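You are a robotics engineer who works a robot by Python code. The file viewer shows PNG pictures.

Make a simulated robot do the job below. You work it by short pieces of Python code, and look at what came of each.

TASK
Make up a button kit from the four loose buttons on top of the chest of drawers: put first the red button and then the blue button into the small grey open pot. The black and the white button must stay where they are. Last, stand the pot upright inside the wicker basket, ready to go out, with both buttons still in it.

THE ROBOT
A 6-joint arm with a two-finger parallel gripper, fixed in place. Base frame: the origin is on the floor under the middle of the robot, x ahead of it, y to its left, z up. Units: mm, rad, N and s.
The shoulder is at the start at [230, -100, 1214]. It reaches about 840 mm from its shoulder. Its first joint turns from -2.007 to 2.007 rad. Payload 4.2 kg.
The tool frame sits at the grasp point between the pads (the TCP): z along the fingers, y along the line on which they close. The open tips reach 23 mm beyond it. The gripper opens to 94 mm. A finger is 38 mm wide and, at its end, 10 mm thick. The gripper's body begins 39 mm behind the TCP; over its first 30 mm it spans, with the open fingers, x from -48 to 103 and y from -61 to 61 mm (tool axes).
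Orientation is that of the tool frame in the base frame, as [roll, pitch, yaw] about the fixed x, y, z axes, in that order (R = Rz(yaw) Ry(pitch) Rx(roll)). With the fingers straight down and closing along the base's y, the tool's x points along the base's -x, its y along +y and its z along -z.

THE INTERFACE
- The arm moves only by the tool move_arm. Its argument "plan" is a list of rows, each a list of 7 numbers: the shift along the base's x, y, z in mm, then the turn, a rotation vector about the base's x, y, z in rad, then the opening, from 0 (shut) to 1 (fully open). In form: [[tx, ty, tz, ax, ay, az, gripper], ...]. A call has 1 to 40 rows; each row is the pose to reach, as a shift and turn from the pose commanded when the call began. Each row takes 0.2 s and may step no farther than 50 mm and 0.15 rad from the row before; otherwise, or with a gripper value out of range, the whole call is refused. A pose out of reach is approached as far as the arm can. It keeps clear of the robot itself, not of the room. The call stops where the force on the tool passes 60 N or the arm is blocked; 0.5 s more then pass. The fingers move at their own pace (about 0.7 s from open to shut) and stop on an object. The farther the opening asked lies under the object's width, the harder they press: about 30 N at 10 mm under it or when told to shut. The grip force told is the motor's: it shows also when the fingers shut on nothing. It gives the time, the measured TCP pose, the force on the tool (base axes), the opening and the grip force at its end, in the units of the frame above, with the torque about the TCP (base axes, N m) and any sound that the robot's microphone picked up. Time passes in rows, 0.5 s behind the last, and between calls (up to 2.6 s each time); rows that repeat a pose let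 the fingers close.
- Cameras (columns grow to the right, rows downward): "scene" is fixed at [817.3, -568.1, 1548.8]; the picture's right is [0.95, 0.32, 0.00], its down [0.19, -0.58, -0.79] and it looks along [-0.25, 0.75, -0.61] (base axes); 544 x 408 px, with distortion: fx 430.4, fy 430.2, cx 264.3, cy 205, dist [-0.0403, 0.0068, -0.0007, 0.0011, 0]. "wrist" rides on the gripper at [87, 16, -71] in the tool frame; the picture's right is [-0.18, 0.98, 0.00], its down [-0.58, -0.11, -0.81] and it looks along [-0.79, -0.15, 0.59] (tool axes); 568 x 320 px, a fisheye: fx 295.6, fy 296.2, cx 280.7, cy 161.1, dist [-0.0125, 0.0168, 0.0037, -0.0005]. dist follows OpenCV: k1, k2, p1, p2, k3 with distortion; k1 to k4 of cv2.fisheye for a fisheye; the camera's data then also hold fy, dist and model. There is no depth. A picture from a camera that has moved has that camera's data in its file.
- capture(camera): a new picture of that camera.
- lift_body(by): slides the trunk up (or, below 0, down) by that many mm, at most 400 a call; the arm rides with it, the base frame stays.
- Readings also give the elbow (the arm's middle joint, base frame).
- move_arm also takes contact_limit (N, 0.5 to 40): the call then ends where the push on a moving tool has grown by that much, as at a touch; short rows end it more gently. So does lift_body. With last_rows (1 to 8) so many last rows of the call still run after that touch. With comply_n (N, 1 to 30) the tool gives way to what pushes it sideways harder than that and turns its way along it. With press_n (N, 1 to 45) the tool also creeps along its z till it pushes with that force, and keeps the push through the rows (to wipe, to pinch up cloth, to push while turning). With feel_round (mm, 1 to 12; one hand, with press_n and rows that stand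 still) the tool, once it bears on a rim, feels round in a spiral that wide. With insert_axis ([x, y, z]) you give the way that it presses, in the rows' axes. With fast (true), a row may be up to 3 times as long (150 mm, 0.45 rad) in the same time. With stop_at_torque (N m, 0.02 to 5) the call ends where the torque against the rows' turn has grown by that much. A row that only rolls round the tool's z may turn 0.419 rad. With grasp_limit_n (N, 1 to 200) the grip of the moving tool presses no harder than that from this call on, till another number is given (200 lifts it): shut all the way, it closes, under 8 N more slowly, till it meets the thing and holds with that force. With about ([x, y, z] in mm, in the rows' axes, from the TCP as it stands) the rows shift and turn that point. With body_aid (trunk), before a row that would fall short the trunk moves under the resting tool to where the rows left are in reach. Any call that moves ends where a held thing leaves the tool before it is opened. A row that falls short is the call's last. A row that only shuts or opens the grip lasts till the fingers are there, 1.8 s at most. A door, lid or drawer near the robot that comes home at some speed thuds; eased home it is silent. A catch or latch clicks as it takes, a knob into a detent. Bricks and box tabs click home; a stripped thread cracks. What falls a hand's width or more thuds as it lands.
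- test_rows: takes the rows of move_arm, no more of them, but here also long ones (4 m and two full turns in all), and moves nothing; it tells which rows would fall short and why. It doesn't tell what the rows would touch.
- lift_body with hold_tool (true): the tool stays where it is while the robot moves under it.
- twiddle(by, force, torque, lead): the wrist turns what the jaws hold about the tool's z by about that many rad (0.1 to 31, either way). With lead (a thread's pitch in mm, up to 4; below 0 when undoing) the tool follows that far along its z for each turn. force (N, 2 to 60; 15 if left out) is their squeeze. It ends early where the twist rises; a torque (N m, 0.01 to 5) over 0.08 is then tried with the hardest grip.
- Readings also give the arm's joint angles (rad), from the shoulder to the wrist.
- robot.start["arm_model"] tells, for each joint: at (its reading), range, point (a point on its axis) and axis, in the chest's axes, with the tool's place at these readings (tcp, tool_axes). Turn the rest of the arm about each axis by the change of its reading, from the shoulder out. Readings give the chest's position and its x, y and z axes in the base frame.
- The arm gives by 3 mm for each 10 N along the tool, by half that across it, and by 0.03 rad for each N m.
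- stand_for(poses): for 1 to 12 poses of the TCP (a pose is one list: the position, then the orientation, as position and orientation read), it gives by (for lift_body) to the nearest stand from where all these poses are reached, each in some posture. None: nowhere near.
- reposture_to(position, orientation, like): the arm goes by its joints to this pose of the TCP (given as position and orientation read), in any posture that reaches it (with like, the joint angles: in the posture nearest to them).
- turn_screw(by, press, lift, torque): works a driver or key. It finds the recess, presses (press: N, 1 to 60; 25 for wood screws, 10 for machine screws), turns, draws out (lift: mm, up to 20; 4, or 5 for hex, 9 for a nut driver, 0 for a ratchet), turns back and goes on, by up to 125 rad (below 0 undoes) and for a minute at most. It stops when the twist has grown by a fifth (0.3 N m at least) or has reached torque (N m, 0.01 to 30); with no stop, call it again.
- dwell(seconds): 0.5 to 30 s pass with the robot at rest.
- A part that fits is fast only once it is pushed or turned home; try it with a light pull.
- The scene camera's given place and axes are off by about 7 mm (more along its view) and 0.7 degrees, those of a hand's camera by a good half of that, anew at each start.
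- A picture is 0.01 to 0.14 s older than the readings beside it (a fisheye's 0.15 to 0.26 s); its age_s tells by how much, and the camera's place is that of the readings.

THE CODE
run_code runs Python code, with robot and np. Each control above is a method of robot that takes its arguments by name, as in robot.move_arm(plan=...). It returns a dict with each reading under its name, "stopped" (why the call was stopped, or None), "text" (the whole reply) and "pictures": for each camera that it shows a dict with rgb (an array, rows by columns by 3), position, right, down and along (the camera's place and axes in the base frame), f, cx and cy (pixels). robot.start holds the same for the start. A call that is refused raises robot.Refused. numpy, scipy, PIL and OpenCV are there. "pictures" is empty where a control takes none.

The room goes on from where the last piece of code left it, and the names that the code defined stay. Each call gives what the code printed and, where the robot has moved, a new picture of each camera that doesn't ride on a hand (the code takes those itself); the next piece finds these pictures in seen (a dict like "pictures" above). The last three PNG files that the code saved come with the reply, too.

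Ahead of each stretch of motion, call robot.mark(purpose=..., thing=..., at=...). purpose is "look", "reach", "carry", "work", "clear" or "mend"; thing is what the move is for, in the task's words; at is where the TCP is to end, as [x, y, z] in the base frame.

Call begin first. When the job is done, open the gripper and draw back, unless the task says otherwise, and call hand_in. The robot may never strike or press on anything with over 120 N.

Request:
begin()

```text
The code runs in /workdir/runs/start0.
t: 0.0
position: [468.4, 179.2, 1210.1]
orientation: [3.141, 0.0, 3.141]
ft_force: [-0.7, 1.0, -0.6]
moment: [0.02, -0.02, -0.04]
opening: 93.9
grip_force: 0.0
joint angles: [-0.864, 0.19, 0.0, 2.047, 0.0, 0.904, 0.864]
elbow: [295.9, -21.8, 1551.8]
trunk travel left (down, up): [-809.0, 181.0]
chest position: [230.2, -0.1, 1214.5]
chest axes: [[1.0, -0.0002, 0.0], [0.0002, 1.0, 0.0], [0.0, 0.0, 1.0]]
at 0 s; pictures: scene
```

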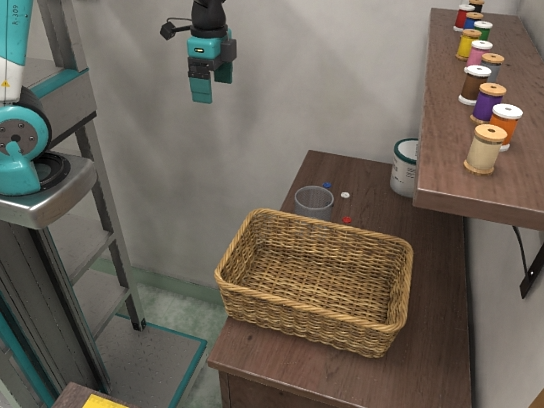

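```python
from PIL import Image
import cv2
print({k:v for k,v in robot.start.items() if k not in('pictures','text')})
s=robot.capture(camera='scene'); w=robot.capture(camera='wrist')
ps=s['pictures']['scene']; pw=w['pictures']['wrist']
print({k:v for k,v in ps.items() if k!='rgb'})
print({k:v for k,v in pw.items() if k!='rgb'})
Image.fromarray(ps['rgb']).resize((1632,1224),Image.BICUBIC).save('s.png')
Image.fromarray(ps['rgb'][130:260,260:430]).resize((1360,1040),Image.BICUBIC).save('s2.png')
Image.fromarray(pw['rgb']).resize((1136,640),Image.BICUBIC).save('w.png')
```

```text
{'stopped': None, 't': 0.0, 'position': [468.4, 179.2, 1210.1], 'orientation': [3.141, 0.0, 3.141], 'ft_force': [-0.7, 1.0, -0.6], 'moment': [0.02, -0.02, -0.04], 'opening': 93.9, 'grip_force': 0.0, 'joint angles': [-0.864, 0.19, 0.0, 2.047, 0.0, 0.904, 0.864], 'elbow': [295.9, -21.8, 1551.8], 'trunk travel left (down, up)': [-809.0, 181.0], 'chest position': [230.2, -0.1, 1214.5], 'chest axes': [[1.0, -0.0002, 0.0], [0.0002, 1.0, 0.0], [0.0, 0.0, 1.0]], 'arm_model': {'at': [-0.86394, 0.19024, 0.0, 2.04779, 0.0, 0.90356, 0.86411], 'range': [[-1.95477, 1.95477], [-0.31416, 2.70526], [0.0, 0.0], [0.03491, 2.56563], [-1.46608, 1.46608], [-2.00713, 2.00713], [-3.00197, 3.00197]], 'point': [[0.0, -100.0, -99.9], [-0.1, -100.0, 0.1], [12.8, -84.9, 103.1], [66.2, -22.4, 336.7], [200.3, 134.7, 220.4], [239.1, 180.1, 173.4], [239.1, 180.1, 103.4]], 'axis': [[0.0, 0.0, -1.0], [-0.7604, 0.6494, 0.0], [0.0, 0.0, 0.0], [-0.7604, 0.6494, 0.0], [-0.4018, -0.4706, -0.7855], [-0.7605, 0.6494, 0.0], [0.0001, 0.0, -1.0]], 'slides': [False, False, False, False, False, False, False], 'tcp': [239.1, 180.1, -3.6], 'tool_axes': [[-1.0, 0.0001, -0.0001], [0.0001, 1.0, 0.0], [0.0001, 0.0, -1.0]]}}
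{'position': array([ 817.3, -568.1, 1548.8]), 'right': array([0.9488, 0.316 , 0.    ]), 'down': array([ 0.1922, -0.5769, -0.7939]), 'along': array([-0.2509,  0.7532, -0.6081]), 'f': 430.4, 'cx': 264.3, 'cy': 205.0, 'fy': 430.2, 'dist': array([-0.0403,  0.0068, -0.0007,  0.0011,  0.    ]), 'model': 'radial', 'age_s': 0.074}
{'position': array([ 381.7,  194.7, 1282. ]), 'right': array([0.1832, 0.983 , 0.001 ]), 'down': array([ 0.5819, -0.1092,  0.8059]), 'along': array([ 0.7924, -0.1471, -0.592 ]), 'f': 295.6, 'cx': 280.7, 'cy': 161.1, 'fy': 296.2, 'dist': array([-0.0125,  0.0168,  0.0037, -0.0005]), 'model': 'fisheye', 'age_s': 0.217}
at 0 s; pictures: s.png, s2.png, w.png
```

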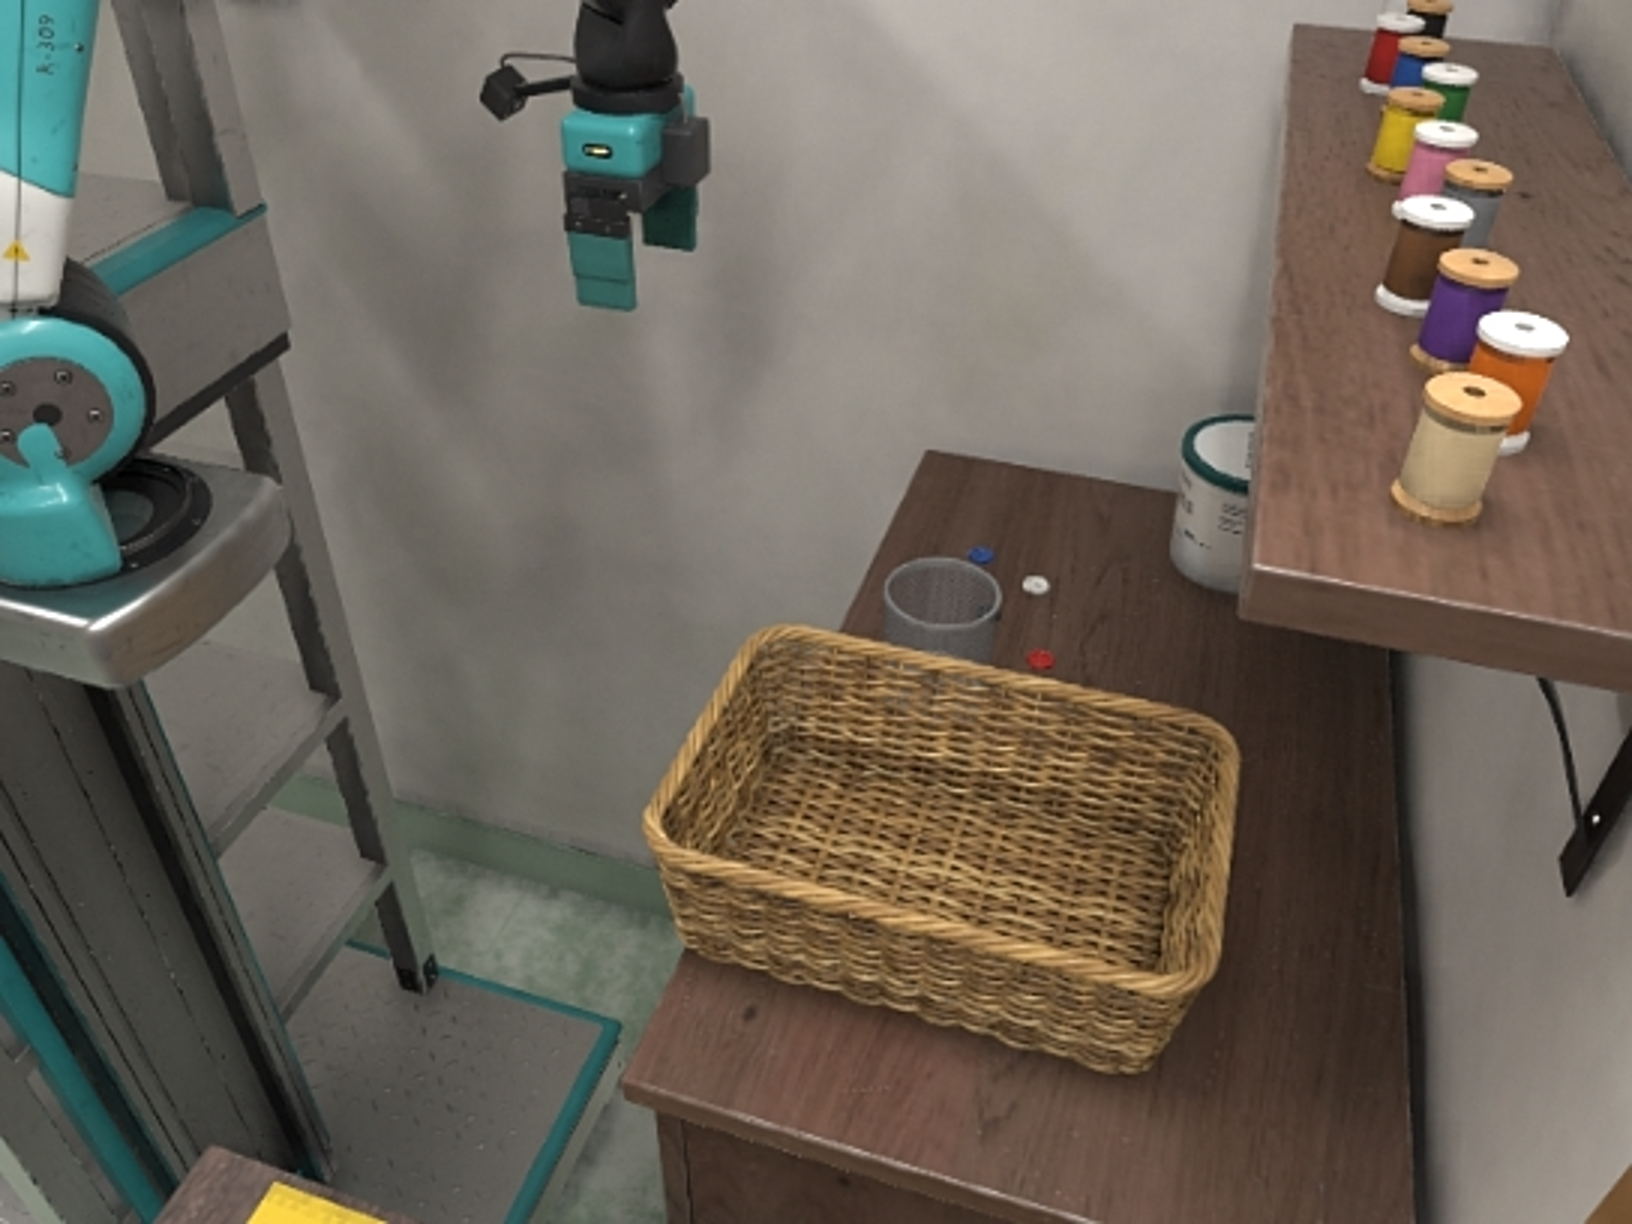

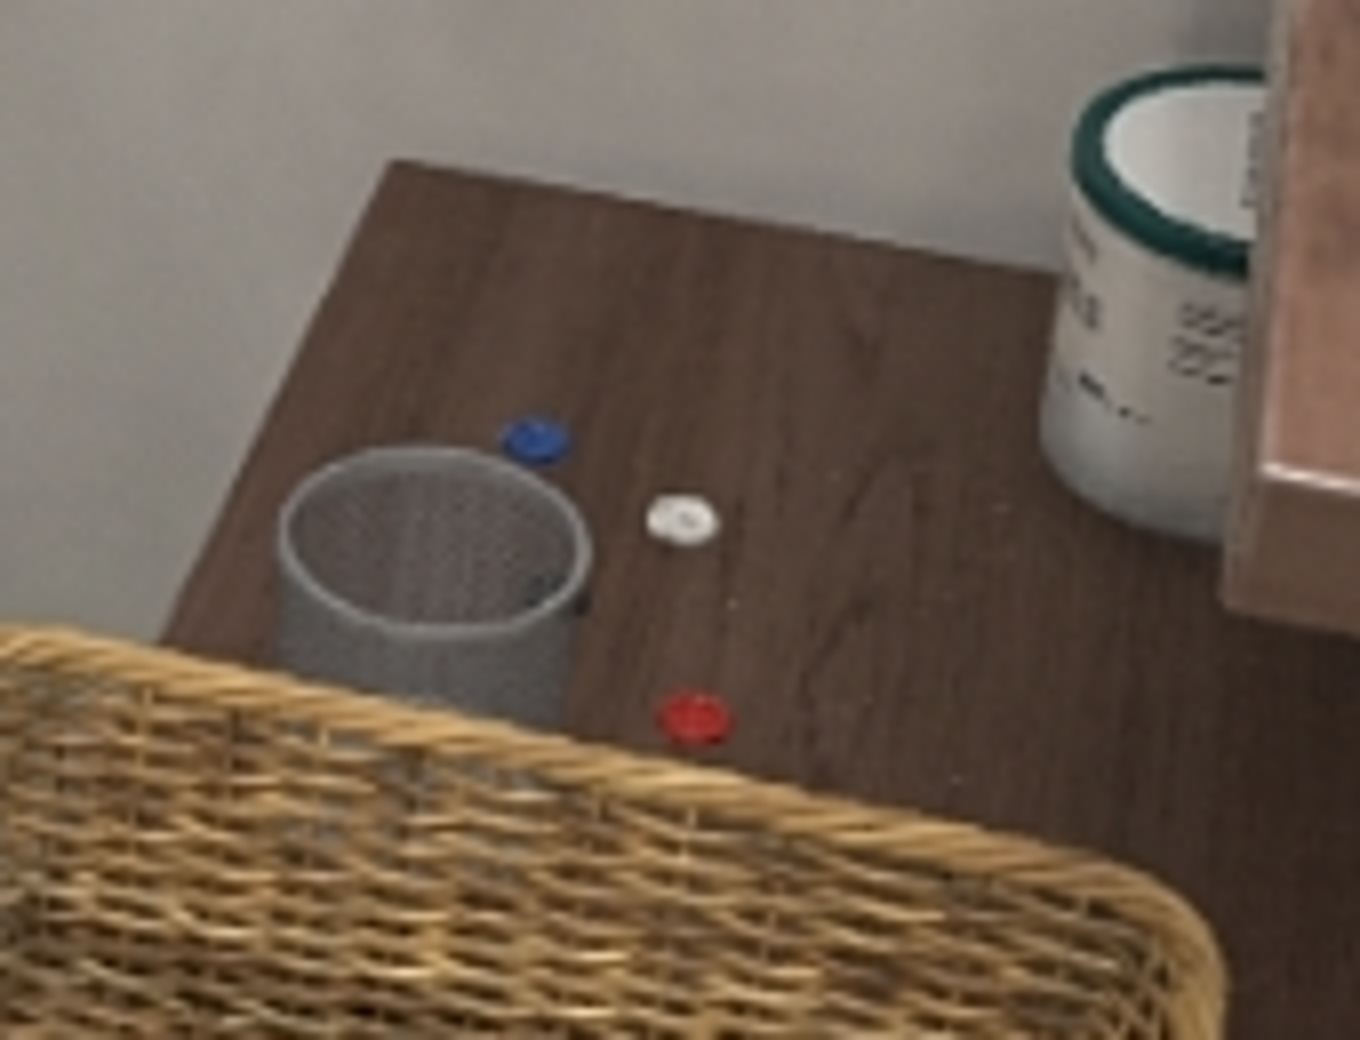

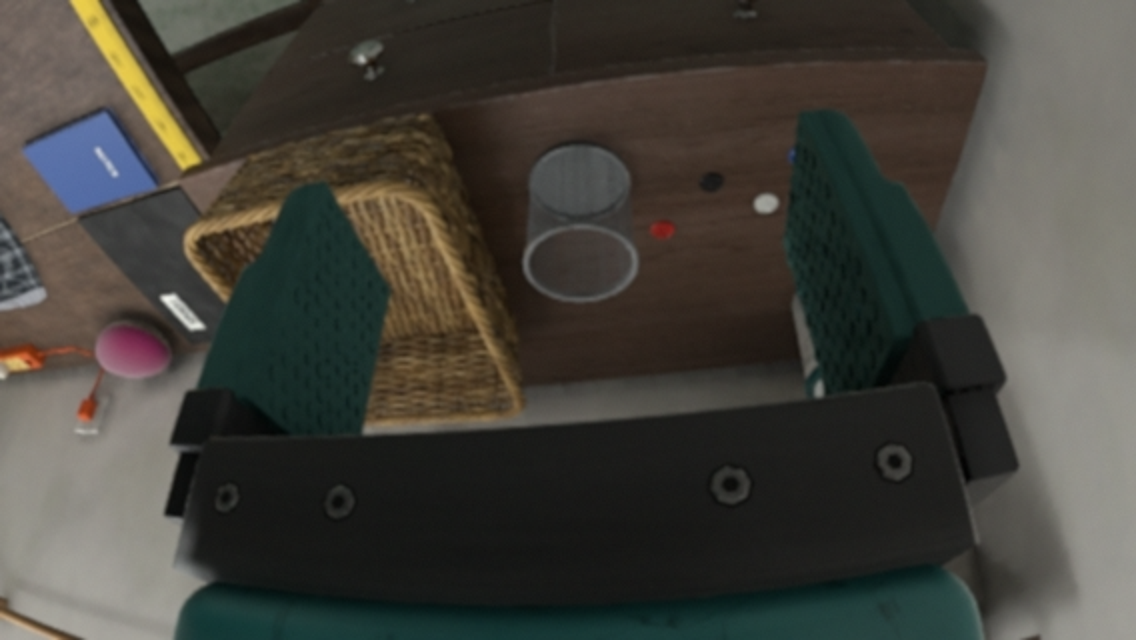

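```python
from scipy.spatial.transform import Rotation as Rot
from scipy.optimize import least_squares
def K(p): return np.array([[p['f'],0,p['cx']],[0,p['fy'],p['cy']],[0,0,1.]])
def ray(p,u,v):
    pt=np.array([[[u,v]]],float)
    if p['model']=='fisheye': n=cv2.fisheye.undistortPoints(pt,K(p),np.array(p['dist'],float))[0,0]
    else: n=cv2.undistortPoints(pt,K(p),np.array(p['dist'],float))[0,0]
    d=n[0]*p['right']+n[1]*p['down']+p['along']
    return np.array(p['position'],float),d/np.linalg.norm(d)
def proj(p,X):
    X=np.atleast_2d(np.array(X,float))-p['position']
    c=np.stack([X@p['right'],X@p['down'],X@p['along']],1)
    if p['model']=='fisheye': return cv2.fisheye.projectPoints(c[None],np.zeros(3),np.zeros(3),K(p),np.array(p['dist'],float))[0].reshape(-1,2)
    return cv2.projectPoints(c,np.zeros(3),np.zeros(3),K(p),np.array(p['dist'],float))[0].reshape(-1,2)
def tri(*rs):
    A=np.zeros((3,3));b=np.zeros(3)
    for o,d in rs:
        M=np.eye(3)-np.outer(d,d);A+=M;b+=M@o
    X=np.linalg.solve(A,b)
    return X,[round(float(np.linalg.norm(np.cross(X-o,d))),1) for o,d in rs]
def atz(p,u,v,z):
    o,d=ray(p,u,v);return o+d*(z-o[2])/d[2]
def S2(u,v): return (260+(u+.5)/8-.5,130+(v+.5)/8-.5)
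def S3(u,v): return ((u+.5)/3-.5,(v+.5)/3-.5)
def W2(u,v): return ((u+.5)/2-.5,(v+.5)/2-.5)
np.set_printoptions(precision=1,suppress=True)
ps0,pw0=ps,pw
for n,a,b in [('red',S2(695,718),W2(662,230)),('white',S2(683,519),W2(766,203.5)),('blue',S2(536,441),W2(798,156)),('black',S2(556,598),W2(711,181.5)),('rim',S2(434,541),W2(580.5,263)),('corner',S2(390,160),W2(985,61)),('corner2',S3(624,1083),W2(181,177))]:
    print(n,*tri(ray(ps,*a),ray(pw,*b)))
Image.fromarray(pw['rgb'][50:170,240:420]).resize((1440,960),Image.BICUBIC).save('w.png')
```

```text
red [753.1 216.3 919.3] [2.7, 2.7]
white [733.  308.3 921.3] [3.3, 3.3]
blue [681.6 331.6 923.9] [3.5, 3.5]
black [703.5 260.  919.1] [2.8, 2.8]
rim [ 684.1  153.7 1010.1] [3.1, 3.1]
corner [595.8 485.4 924.7] [4.5, 4.5]
corner2 [ 598.6 -206.1  902.5] [2.5, 2.5]
at 0 s; pictures: w.png
```

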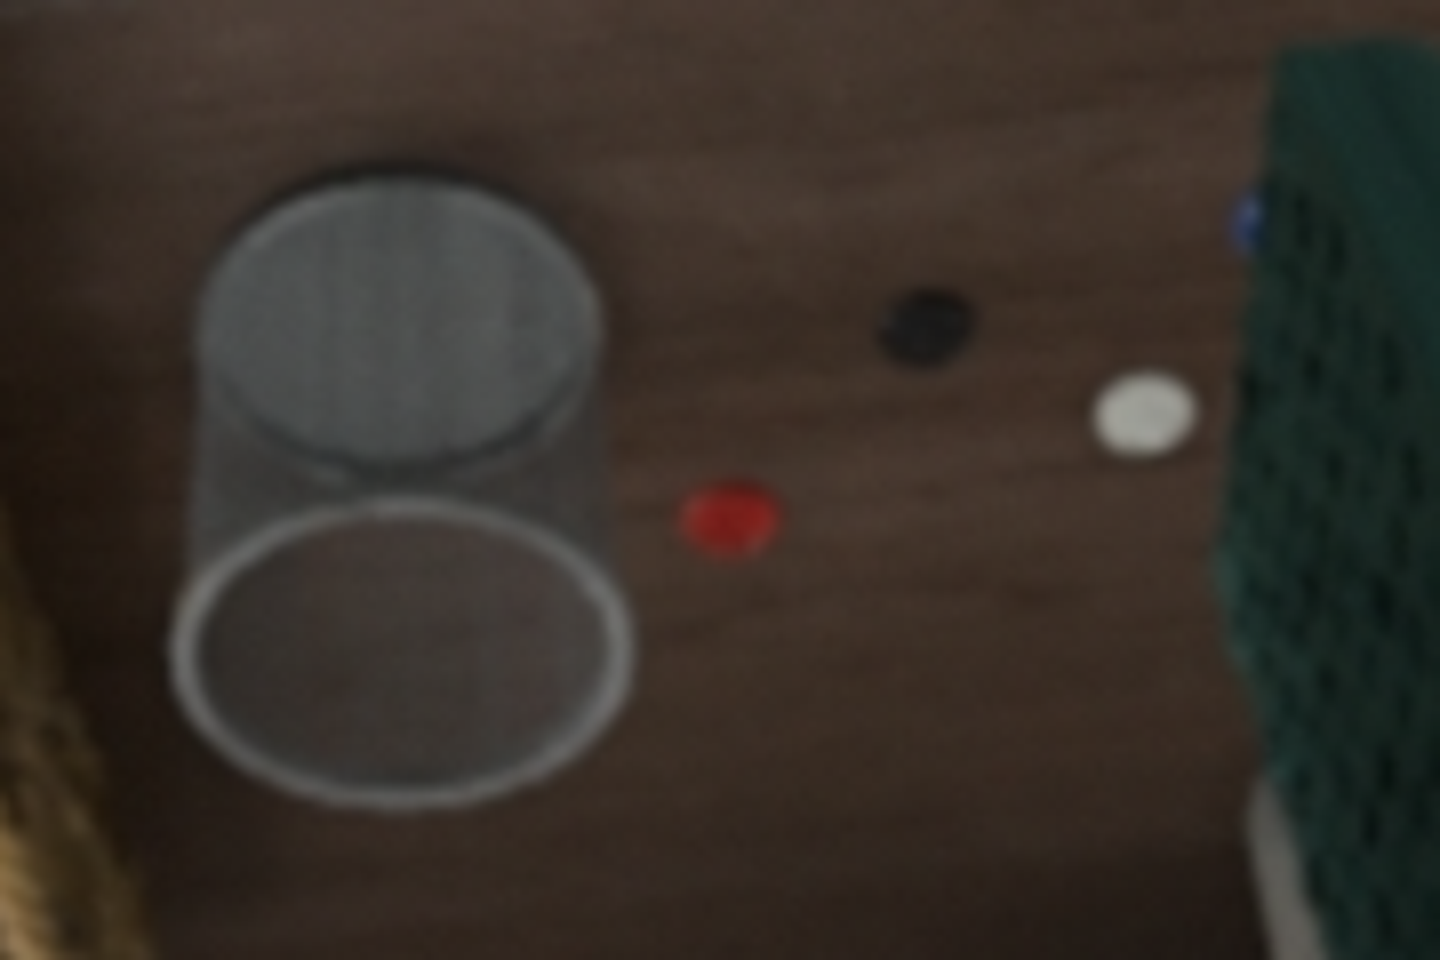

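```python
zt=917
def W8(u,v): return (240+(u+.5)/8-.5,50+(v+.5)/8-.5)
print('pot rim wrist',[atz(pw,*W8(*q),1010) for q in [(170,655),(636,655),(402,496),(402,810)]])
print('pot base wrist',[atz(pw,*W8(*q),919) for q in [(197,325),(605,325),(402,175),(402,470)]])
print('pot rim scene',[atz(ps,*S2(*q),1010) for q in [(277,535),(592,550),(425,446),(440,638)]])
print('red',[atz(pw,*W8(*q),919) for q in [(680,520),(782,520)]])
print('back edge',[atz(ps,*S3(*q),zt) for q in [(1390,660),(1415,1220)]],[atz(pw,*W2(*q),zt) for q in [(530,385),(800,362)]])
print('front edge',[atz(ps,*S3(*q),zt) for q in [(927,451),(624,1083)]],[atz(pw,*W2(*q),zt) for q in [(440,108),(800,62),(985,61)]])
# shelf
for z in (1200,1250,1300,1350):
    print(z,[atz(ps,*S3(*q),z) for q in [(1293,25),(1553,47),(1253,568),(1632,630)]])
# basket
for z in (1000,1020,1040,1060):
    print(z,[atz(ps,*S3(*q),z) for q in [(775,625),(1240,725),(1205,990),(645,835)]],[atz(pw,*W2(*q),z) for q in [(420,190),(520,412),(188,235)]])
print('basket bottom',[atz(ps,*S3(*q),zt) for q in [(690,950),(1140,1078)]],atz(pw,*W2(430,115),zt))
print('tin',[atz(ps,*S3(*q),zt) for q in [(1172,555),(1235,592)]])
```

```text
pot rim wrist [array([ 673.2,  112.8, 1010. ]), array([ 687.7,  191.8, 1010. ]), array([ 643.1,  158.1, 1010. ]), array([ 723. ,  145.1, 1010. ])]
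pot base wrist [array([675.9, 113.5, 919. ]), array([690.4, 193.4, 919. ]), array([646.7, 159.6, 919. ]), array([723. , 147.1, 919. ])]
pot rim scene [array([ 645.5,  147.5, 1010. ]), array([ 725.8,  167.2, 1010. ]), array([ 673.1,  200. , 1010. ]), array([ 696.5,  117.8, 1010. ])]
red [array([748. , 204.1, 919. ]), array([751.6, 226.3, 919. ])]
back edge [array([1013.,  307.,  917.]), array([1012.3, -162.7,  917. ])] [array([989.4,  42.1, 917. ]), array([1003.9,  375.8,  917. ])]
front edge [array([595.7, 504. , 917. ]), array([ 601.4, -215.3,  917. ])] [array([595. ,  65.1, 917. ]), array([595.7, 326.5, 917. ]), array([596.2, 486.7, 917. ])]
1200 [array([ 862.3, 1093.3, 1200. ]), array([1136.6, 1095.7, 1200. ]), array([ 865.9,  -33. , 1200. ]), array([1029.8,  -28.5, 1200. ])]
1250 [array([ 855.9,  855.1, 1250. ]), array([1090.9,  857.2, 1250. ]), array([ 858.9, -109.7, 1250. ]), array([ 999.3, -105.8, 1250. ])]
1300 [array([ 849.4,  617. , 1300. ]), array([1045.1,  618.7, 1300. ]), array([ 852. , -186.4, 1300. ]), array([ 968.9, -183.2, 1300. ])]
1350 [array([ 843. ,  378.8, 1350. ]), array([ 999.3,  380.2, 1350. ]), array([ 845. , -263.1, 1350. ]), array([ 938.4, -260.5, 1350. ])]
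1000 [array([ 581.7,   97.8, 1000. ]), array([ 894.1,   93.1, 1000. ]), array([ 888.7, -119.8, 1000. ]), array([ 575.1, -111.3, 1000. ])] [array([ 602.8,   62.1, 1000. ]), array([ 903.1,   54.1, 1000. ]), array([ 595.5, -135.2, 1000. ])]
1020 [array([ 590.3,   73.5, 1020. ]), array([ 891.3,   69. , 1020. ]), array([ 886.1, -136.2, 1020. ]), array([ 584., -128., 1020.])] [array([ 587.1,   71.5, 1020. ]), array([ 866.1,   64.1, 1020. ]), array([ 580.4, -111.8, 1020. ])]
1040 [array([ 598.9,   49.2, 1040. ]), array([ 888.5,   44.9, 1040. ]), array([ 883.5, -152.5, 1040. ]), array([ 592.8, -144.6, 1040. ])] [array([ 571.4,   80.9, 1040. ]), array([ 829.1,   74. , 1040. ]), array([ 565.2,  -88.4, 1040. ])]
1060 [array([ 607.4,   25. , 1060. ]), array([ 885.7,   20.8, 1060. ]), array([ 880.9, -168.9, 1060. ]), array([ 601.6, -161.3, 1060. ])] [array([ 555.7,   90.3, 1060. ]), array([ 792.1,   84. , 1060. ]), array([ 550.,  -65., 1060.])]
basket bottom [array([ 601.9, -119.8,  917. ]), array([ 870., -123.,  917.])] [599.1  55.8 917. ]
tin [array([837.8, 399. , 917. ]), array([892.7, 360.7, 917. ])]
at 0 s; pictures: none, as the robot has not moved
```

```python
from PIL import ImageDraw
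def Rof(o): return Rot.from_euler('xyz',o).as_matrix()
def avg(cam,n=6):
    L=[robot.capture(camera=cam)['pictures'][cam] for _ in range(n)]
    p=dict(L[-1]); p['rgb']=np.mean([l['rgb'] for l in L],0).round().astype(np.uint8); return p
def crop(p,box,k,gain=1.0,gamma=1.0):
    x0,y0,x1,y1=box
    a=p['rgb'][y0:y1,x0:x1].astype(float)/255
    a=(np.clip(a*gain,0,1)**gamma*255).astype(np.uint8)
    im=Image.fromarray(a).resize(((x1-x0)*k,(y1-y0)*k),Image.BICUBIC)
    return im,(lambda uv:[((u-x0+.5)*k-.5,(v-y0+.5)*k-.5) for u,v in uv])
P0=np.array(robot.start['position']);R0=Rof(robot.start['orientation'])
im,f=crop(ps,(150,0,260,115),10,1,0.7)
im.save('a.png')
d=ImageDraw.Draw(im)
def rect(x0,x1,y0,y1,z): return np.array([[x0,y0,z],[x1,y0,z],[x1,y1,z],[x0,y1,z],[x0,y0,z]],float)
for r,c in [(rect(-19,19,-57,-47,23),'red'),(rect(-19,19,47,57,23),'red'),(rect(-20,20,-61,61,-39),'yellow'),(rect(-48,103,-61,61,-69),'blue')]:
    d.line(f(proj(ps,r@R0.T+P0)),fill=c)
u,v=f(proj(ps,pw['position']))[0]; d.ellipse([u-4,v-4,u+4,v+4],fill='red')
im.save('b.png')
im,f=crop(pw,(0,0,568,320),3,1,0.6)
d=ImageDraw.Draw(im)
def dens(r,n=12): return np.concatenate([np.linspace(r[i],r[i+1],n) for i in range(len(r)-1)])
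for r,c in [(rect(-19,19,-57,-47,23),'red'),(rect(-19,19,47,57,23),'red'),(rect(-20,20,-61,61,-39),'yellow')]:
    d.line(f(proj(pw,dens(r)@R0.T+P0)),fill=c)
im.save('c.png')
```

```text
at 0 s; pictures: a.png, b.png, c.png
```

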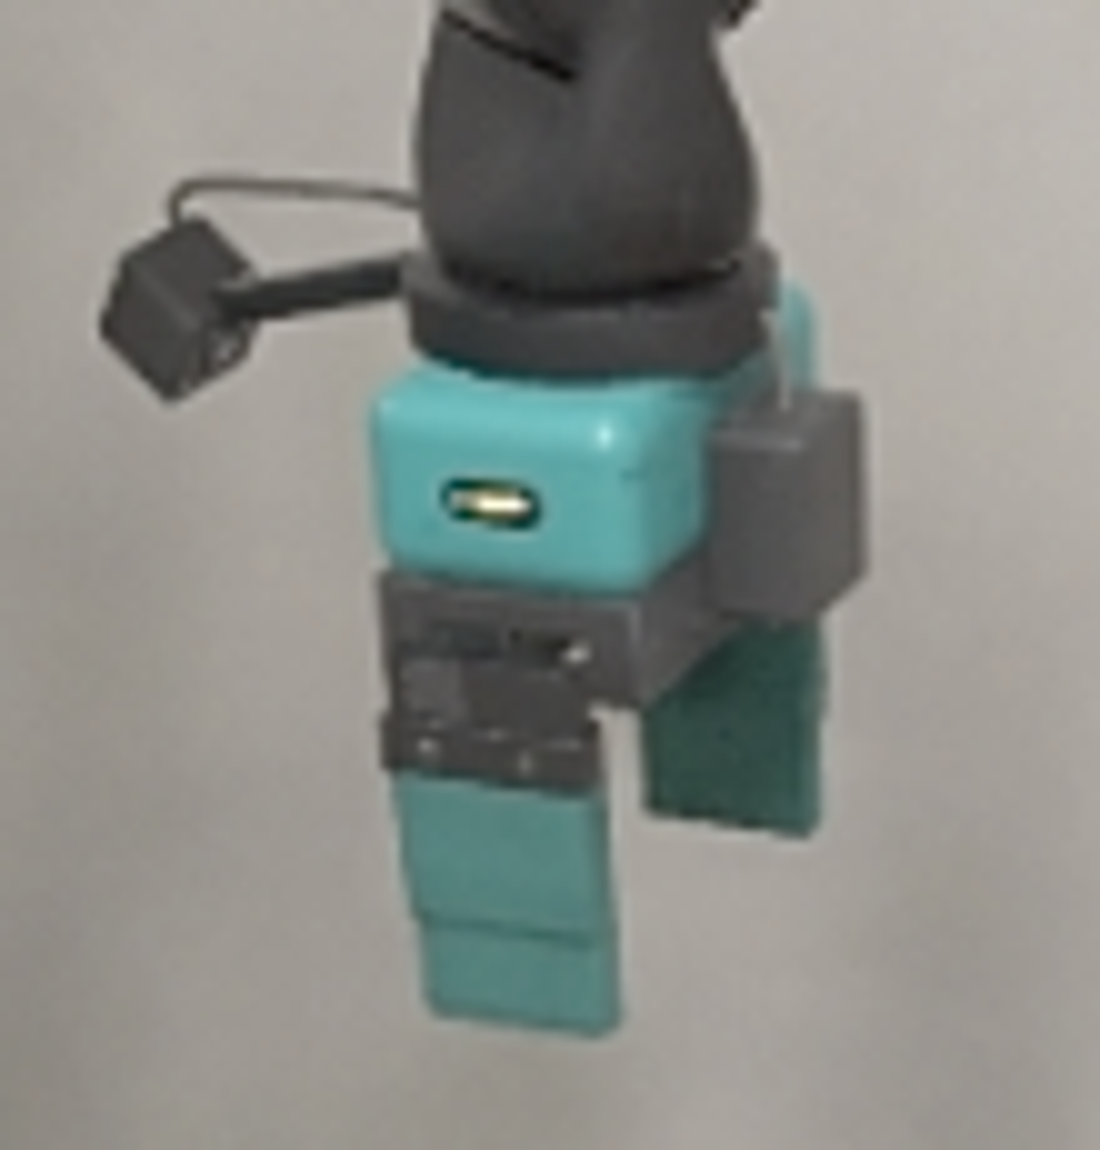

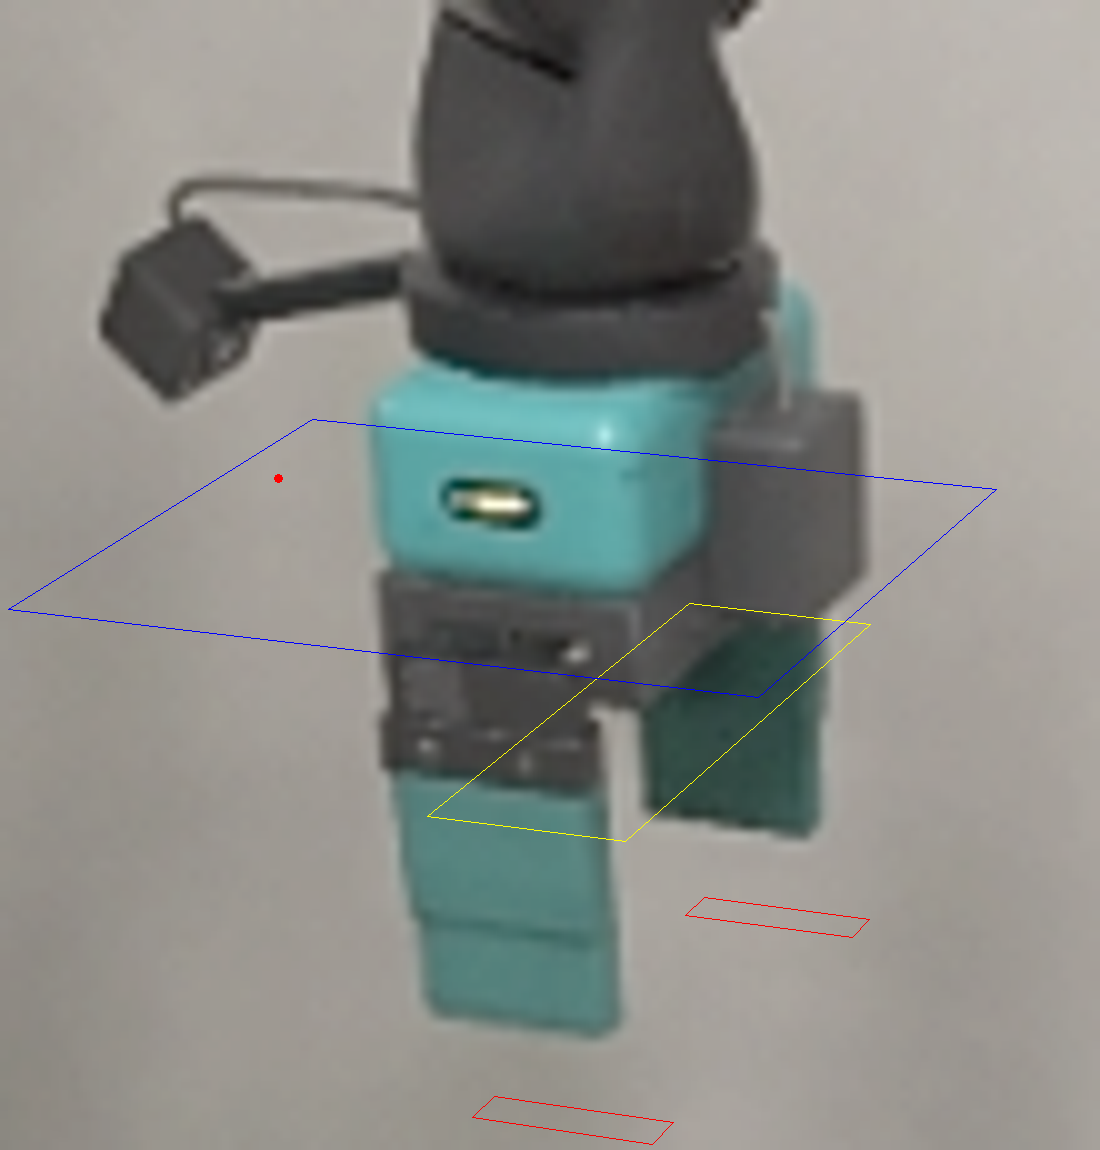

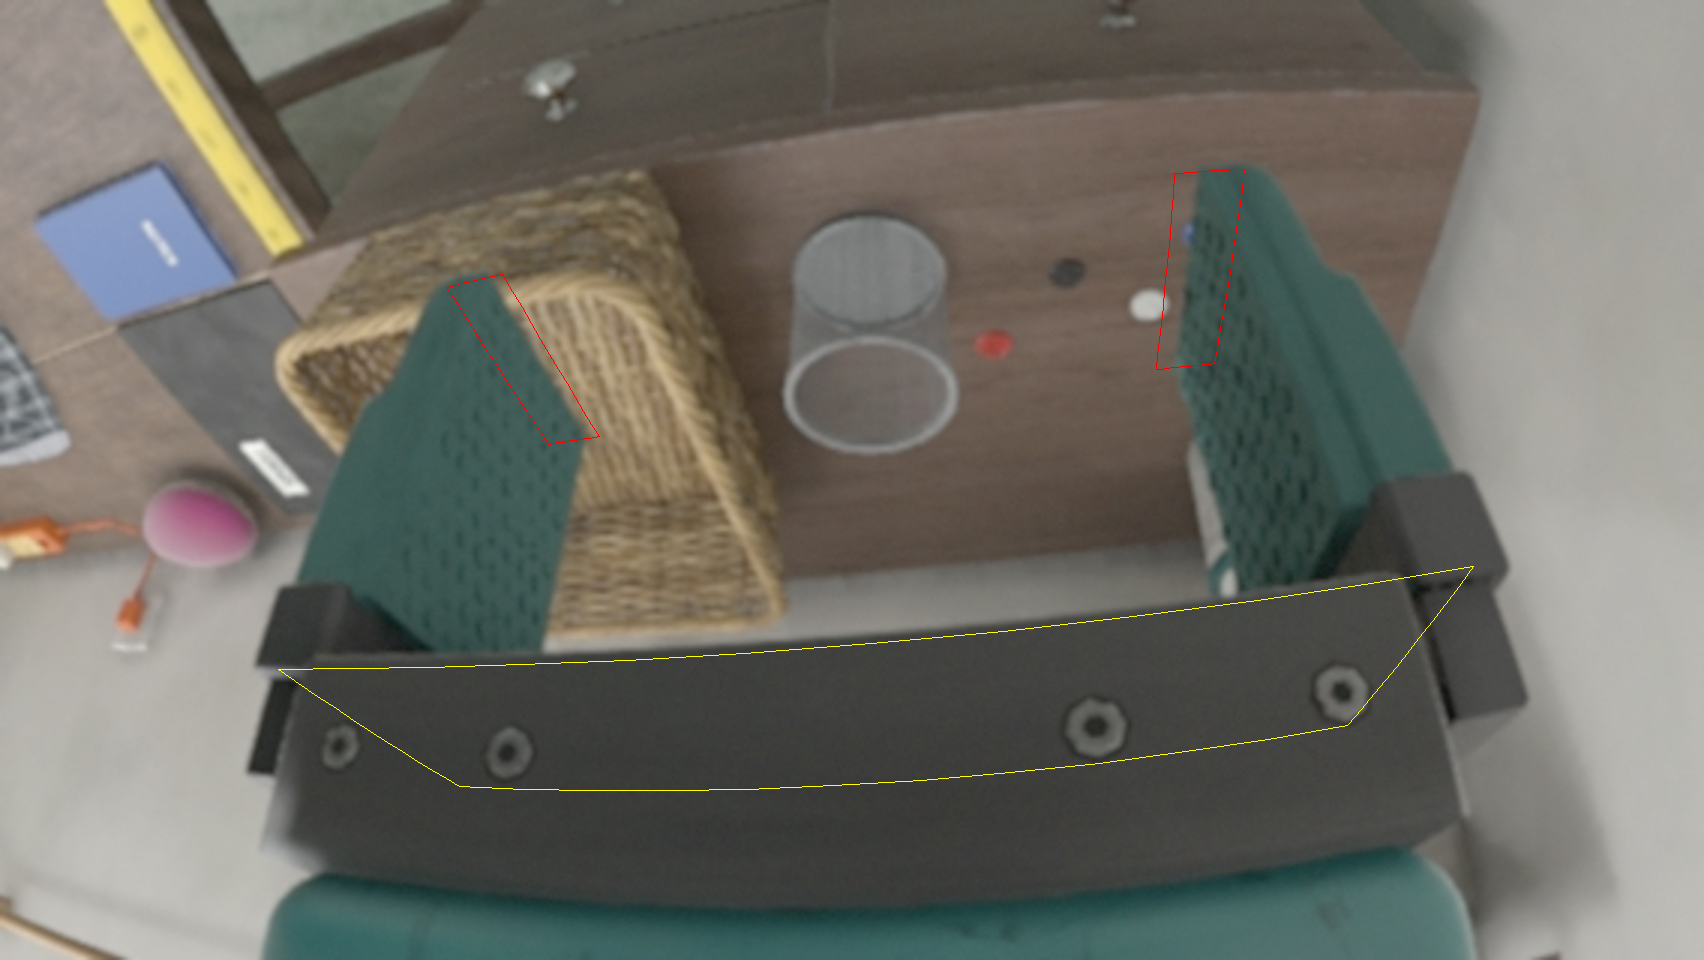

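```python
def G10(u,v): return (150+(u+.5)/10-.5,(v+.5)/10-.5)
def adj(p,e):
    q=dict(p);A=np.stack([p['right'],p['down'],p['along']],1)
    B=A@Rot.from_rotvec(e[3:6]).as_matrix()
    q['right'],q['down'],q['along']=B.T;q['position']=p['position']+A@e[:3];return q
pts=[('red',S2(695,718),W2(662,230),2),('white',S2(683,519),W2(766,203.5),2),('black',S2(556,598),W2(711,181.5),2),('corner',S2(390,160),W2(985,61),0),('corner2',S3(624,1083),W2(181,177),0)]
tipS=[([19,-57,23],G10(428,1020)),([-19,-57,23],G10(610,1040)),([19,47,23],G10(645,812)),([-19,47,23],G10(808,838))]
tipW=[([19,-47,23],S3(490,277)),([-19,-47,23],S3(585,440)),([19,47,23],S3(1201,168)),([-19,47,23],S3(1178,370))]
def res(x):
    es,ew,z=x[:6],x[6:12],x[12];a=adj(ps0,es);b=adj(pw0,ew);r=[]
    for i,(n,s_,w_,h) in enumerate(pts):
        X=[x[13+2*i],x[14+2*i],z+h];sg=1.5 if n=='corner2' else .6
        r+=list((proj(a,X)[0]-s_)/sg)+list((proj(b,X)[0]-w_)/sg)
    r+=list((proj(a,x[23:26])[0]-S2(434,541))/.7)+list((proj(b,x[23:26])[0]-W8(403,660))/.7)+list((proj(b,[x[23],x[24],z+2])[0]-W8(401,325))/.7)
    for T,uv in tipS: r+=list((proj(a,R0@T+P0)[0]-uv)/1.0)
    for T,uv in tipW: r+=list((proj(b,R0@T+P0)[0]-uv)/2.5)
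    r+=list(es/[5,5,9,.01,.01,.01])+list(ew/[3,3,5,.006,.006,.006])
    return np.array(r)
x0=np.r_[np.zeros(12),917,753,216,733,308,703,260,595,485,598,-206,684,153,1010]
o=least_squares(res,x0,x_scale='jac');x=o.x
np.set_printoptions(precision=3,suppress=True)
print(x[:6],x[6:12],x[12:],o.cost);print(np.sqrt(np.diag(np.linalg.inv(o.jac.T@o.jac))))
print(o.fun)
print(robot.stand_for(poses=[[760,216,930,np.pi,0,np.pi],[685,335,930,np.pi,0,np.pi],[735,-35,990,np.pi,0,np.pi],[735,-35,1130,np.pi,0,np.pi]])['text'])
print(robot.test_rows(plan=[[292,37,-170,0,0,.09,.45],[292,37,-290,0,0,.09,.45],[220,160,-290,0,0,.09,.45]])['text'])
```

```text
[ 2.477  4.588  5.71  -0.016  0.005  0.003] [ 0.11  -0.925  6.476  0.003 -0.005 -0.005] [ 898.095  765.225  212.353  745.612  307.049  714.897  257.044  606.717
  492.784  606.142 -215.572  696.204  148.098  994.754] 8.395903965167374
[3.821 3.624 8.118 0.004 0.004 0.005 0.891 0.857 1.309 0.005 0.005 0.004
 3.501 3.364 2.404 3.268 2.776 2.975 2.395 2.518 4.215 3.335 4.332 2.654
 1.829 2.671]
[ 0.261  0.595  0.206 -0.438  0.294  0.284  0.054 -0.331 -0.241 -0.386
 -0.099  0.289 -0.5   -0.371 -0.059  0.346  0.079 -0.942 -1.048  1.074
  0.349  0.398  0.494  0.256 -0.51  -0.704 -0.135 -0.244 -0.156  0.383
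 -0.213  0.279  0.324 -0.131  0.048 -0.747  1.008  0.276 -0.4   -0.039
 -0.44   0.602  0.495  0.918  0.634 -1.581  0.52   0.331  0.037 -0.308
  1.295  0.544 -0.816 -0.765]
by: -100.0
every row is in reach
at 0 s; pictures: scene
```

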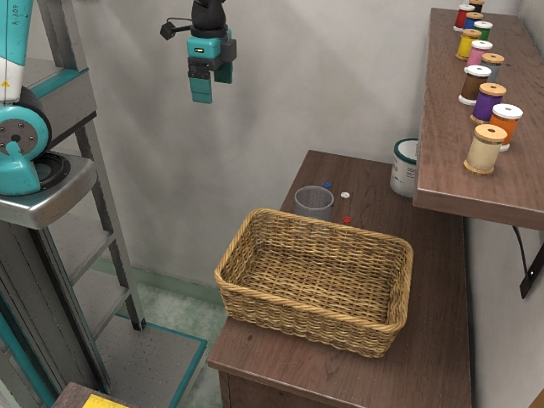

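```python
ES,EW,ZT=x[:6].copy(),x[6:12].copy(),x[12]
np.set_printoptions(precision=1,suppress=True)
def rel(p,yaw,g): return list(np.array(p)-P0)+[0,0,yaw,g]
print(robot.test_rows(plan=[rel([770,212,1030],.09,.45),rel([770,212,918],.09,.45),rel([770,212,1040],.09,.45),rel([696,148,1040],.09,.45),rel([696,148,965],.09,.45),rel([692,332,1040],.09,.45),rel([692,332,918],.09,.45),rel([696,148,985],0,.45),rel([696,148,1130],0,.45),rel([745,-35,1130],0,.45),rel([745,-35,990],0,.45)])['text'])
for p in ([770,212,918],[692,332,918],[745,-35,1130],[745,-35,990]):
    print(p,robot.stand_for(poses=[p+[np.pi,0,np.pi]])['text'])
a=adj(ps0,ES);b=adj(pw0,EW)
print('blue',atz(a,*S2(536,441),ZT+2))
for z in (990,1000,1010):
    print(z,[atz(a,*S3(*q),z) for q in [(775,625),(1240,725),(1205,990),(645,835)]],[atz(b,*W2(*q),z) for q in [(420,190),(520,412),(188,235)]])
print('back edge',[atz(a,*S3(*q),ZT) for q in [(1390,660),(1415,1220)]],[atz(b,*W2(*q),ZT) for q in [(530,385),(800,362)]])
for z in (1280,1300,1320):
    print(z,[atz(a,*S3(*q),z) for q in [(1293,25),(1553,47),(1253,568),(1632,630)]])
print('pot rim wrist',[atz(b,*W8(*q),995) for q in [(170,655),(636,655),(402,496),(402,810)]])
```

```text
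every row is in reach
[770, 212, 918] by: -100.0
[692, 332, 918] by: None
[745, -35, 1130] by: 0.0
[745, -35, 990] by: 0.0
blue [693.3 334.2 900.1]
990 [array([594. ,  83.7, 990. ]), array([902. ,  79.3, 990. ]), array([ 895.8, -128.7,  990. ]), array([ 585. , -119.8,  990. ])] [array([610.1,  56.9, 990. ]), array([913.5,  49. , 990. ]), array([ 603.4, -145.4,  990. ])]
1000 [array([ 598.,   72., 1000.]), array([ 900.5,   67.6, 1000. ]), array([ 894.4, -136.6, 1000. ]), array([ 589.2, -127.9, 1000. ])] [array([ 602.3,   61.7, 1000. ]), array([ 895.2,   54.1, 1000. ]), array([ 595.8, -133.6, 1000. ])]
1010 [array([ 602.1,   60.2, 1010. ]), array([ 899. ,   55.9, 1010. ]), array([ 893. , -144.5, 1010. ]), array([ 593.4, -135.9, 1010. ])] [array([ 594.5,   66.4, 1010. ]), array([ 876.8,   59.1, 1010. ]), array([ 588.3, -121.8, 1010. ])]
back edge [array([1023.6,  298.7,  898.1]), array([1022.2, -166.6,  898.1])] [array([1013. ,   33.1,  898.1]), array([1024.8,  377.3,  898.1])]
1280 [array([ 859.2,  595.6, 1280. ]), array([1052.5,  600.7, 1280. ]), array([ 858.6, -176.9, 1280. ]), array([ 979.3, -173.3, 1280. ])]
1300 [array([ 856.1,  506.8, 1300. ]), array([1034.7,  511.6, 1300. ]), array([ 855.6, -206.6, 1300. ]), array([ 967.1, -203.3, 1300. ])]
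1320 [array([ 853.1,  418.1, 1320. ]), array([1016.9,  422.4, 1320. ]), array([ 852.6, -236.3, 1320. ]), array([ 954.8, -233.3, 1320. ])]
pot rim wrist [array([686.7, 107.2, 995. ]), array([701.3, 188.9, 995. ]), array([655.5, 154.1, 995. ]), array([737.8, 140.6, 995. ])]
at 0 s; pictures: scene
```

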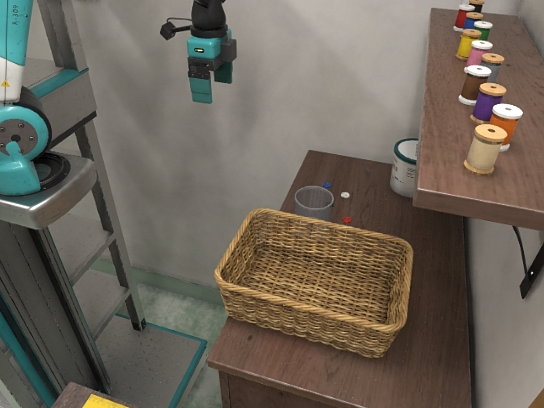

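```python
cmd={'p':P0.copy(),'yaw':0.0,'g':1.0}
obs=[]
def show(r):
    print({k:r.get(k) for k in ('t','stopped','position','orientation','ft_force','moment','opening','grip_force','chest position')})
    for l in r['text'].split('\n'):
        if l.split(':')[0] not in ('t','position','orientation','ft_force','moment','opening','grip_force','chest position','chest axes','elbow','trunk travel left (down, up)'): print('  |',l)
def bez(C,n=200):
    C=[np.array(c,float) for c in C];t=np.linspace(0,1,n)[:,None]
    L=[np.repeat(c[None],n,0) for c in C]
    while len(L)>1: L=[(1-t)*a+t*b for a,b in zip(L[:-1],L[1:])]
    return L[0]
def rows_along(path,n,yaw=None,g=None,gspan=(0,1)):
    yaw=cmd['yaw'] if yaw is None else yaw; g=cmd['g'] if g is None else g
    s=np.r_[0,np.cumsum(np.linalg.norm(np.diff(path,axis=0),axis=1))];rows=[]
    for i in range(1,n+1):
        t=i/n;e=.5-.5*np.cos(np.pi*t)
        p=np.array([np.interp(e*s[-1],s,path[:,k]) for k in range(3)])
        eg=np.clip((e-gspan[0])/(gspan[1]-gspan[0]),0,1)
        rows.append([*map(float,p-cmd['p']),0,0,float((yaw-cmd['yaw'])*e),float(cmd['g']+(g-cmd['g'])*eg)])
    return rows
def run(rows,**kw):
    r=robot.move_arm(plan=rows,**kw)
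    if r['stopped'] is None:
        cmd['p']=cmd['p']+np.array(rows[-1][:3]);cmd['yaw']+=rows[-1][5]
    else:
        cmd['p']=np.array(r['position'],float)
    cmd['g']=rows[-1][6];show(r);print('cmd',cmd);return r
def look(r):
    w=avg('wrist');s=avg('scene');obs.append({'w':w,'s':s,'P':np.array(r['position']),'R':Rof(r['orientation']),'open':r['opening']})
    crop(w,(0,0,568,320),3,1,.7)[0].save('w.png');crop(s,(240,60,440,270),6,1,.8)[0].save('s.png');return w,s
T=[770,212,1022]
robot.mark(purpose='reach',thing='red button',at=[770,212,922])
r=run(rows_along(bez([cmd['p'],[735,208,1150],T]),13,yaw=.09,g=.44))
w,s=look(r)
```

```text
{'t': 3.1, 'stopped': None, 'position': [772.3, 212.7, 1022.8], 'orientation': [3.141, 0.002, -3.053], 'ft_force': [-0.1, 0.4, -1.1], 'moment': [0.03, 0.02, 0.0], 'opening': 40.9, 'grip_force': 0.0, 'chest position': [230.1, -0.0, 1214.5]}
  | joint angles: [-0.522, 1.169, 0.0, 0.906, 0.0, 1.065, 0.433]
  | joints allow a turn about the tool's z of: [2.443, -3.316]
cmd {'p': array([ 770.,  212., 1022.]), 'yaw': 0.09, 'g': 0.43999999999999995}
at 3 s; pictures: scene, w.png, s.png
```

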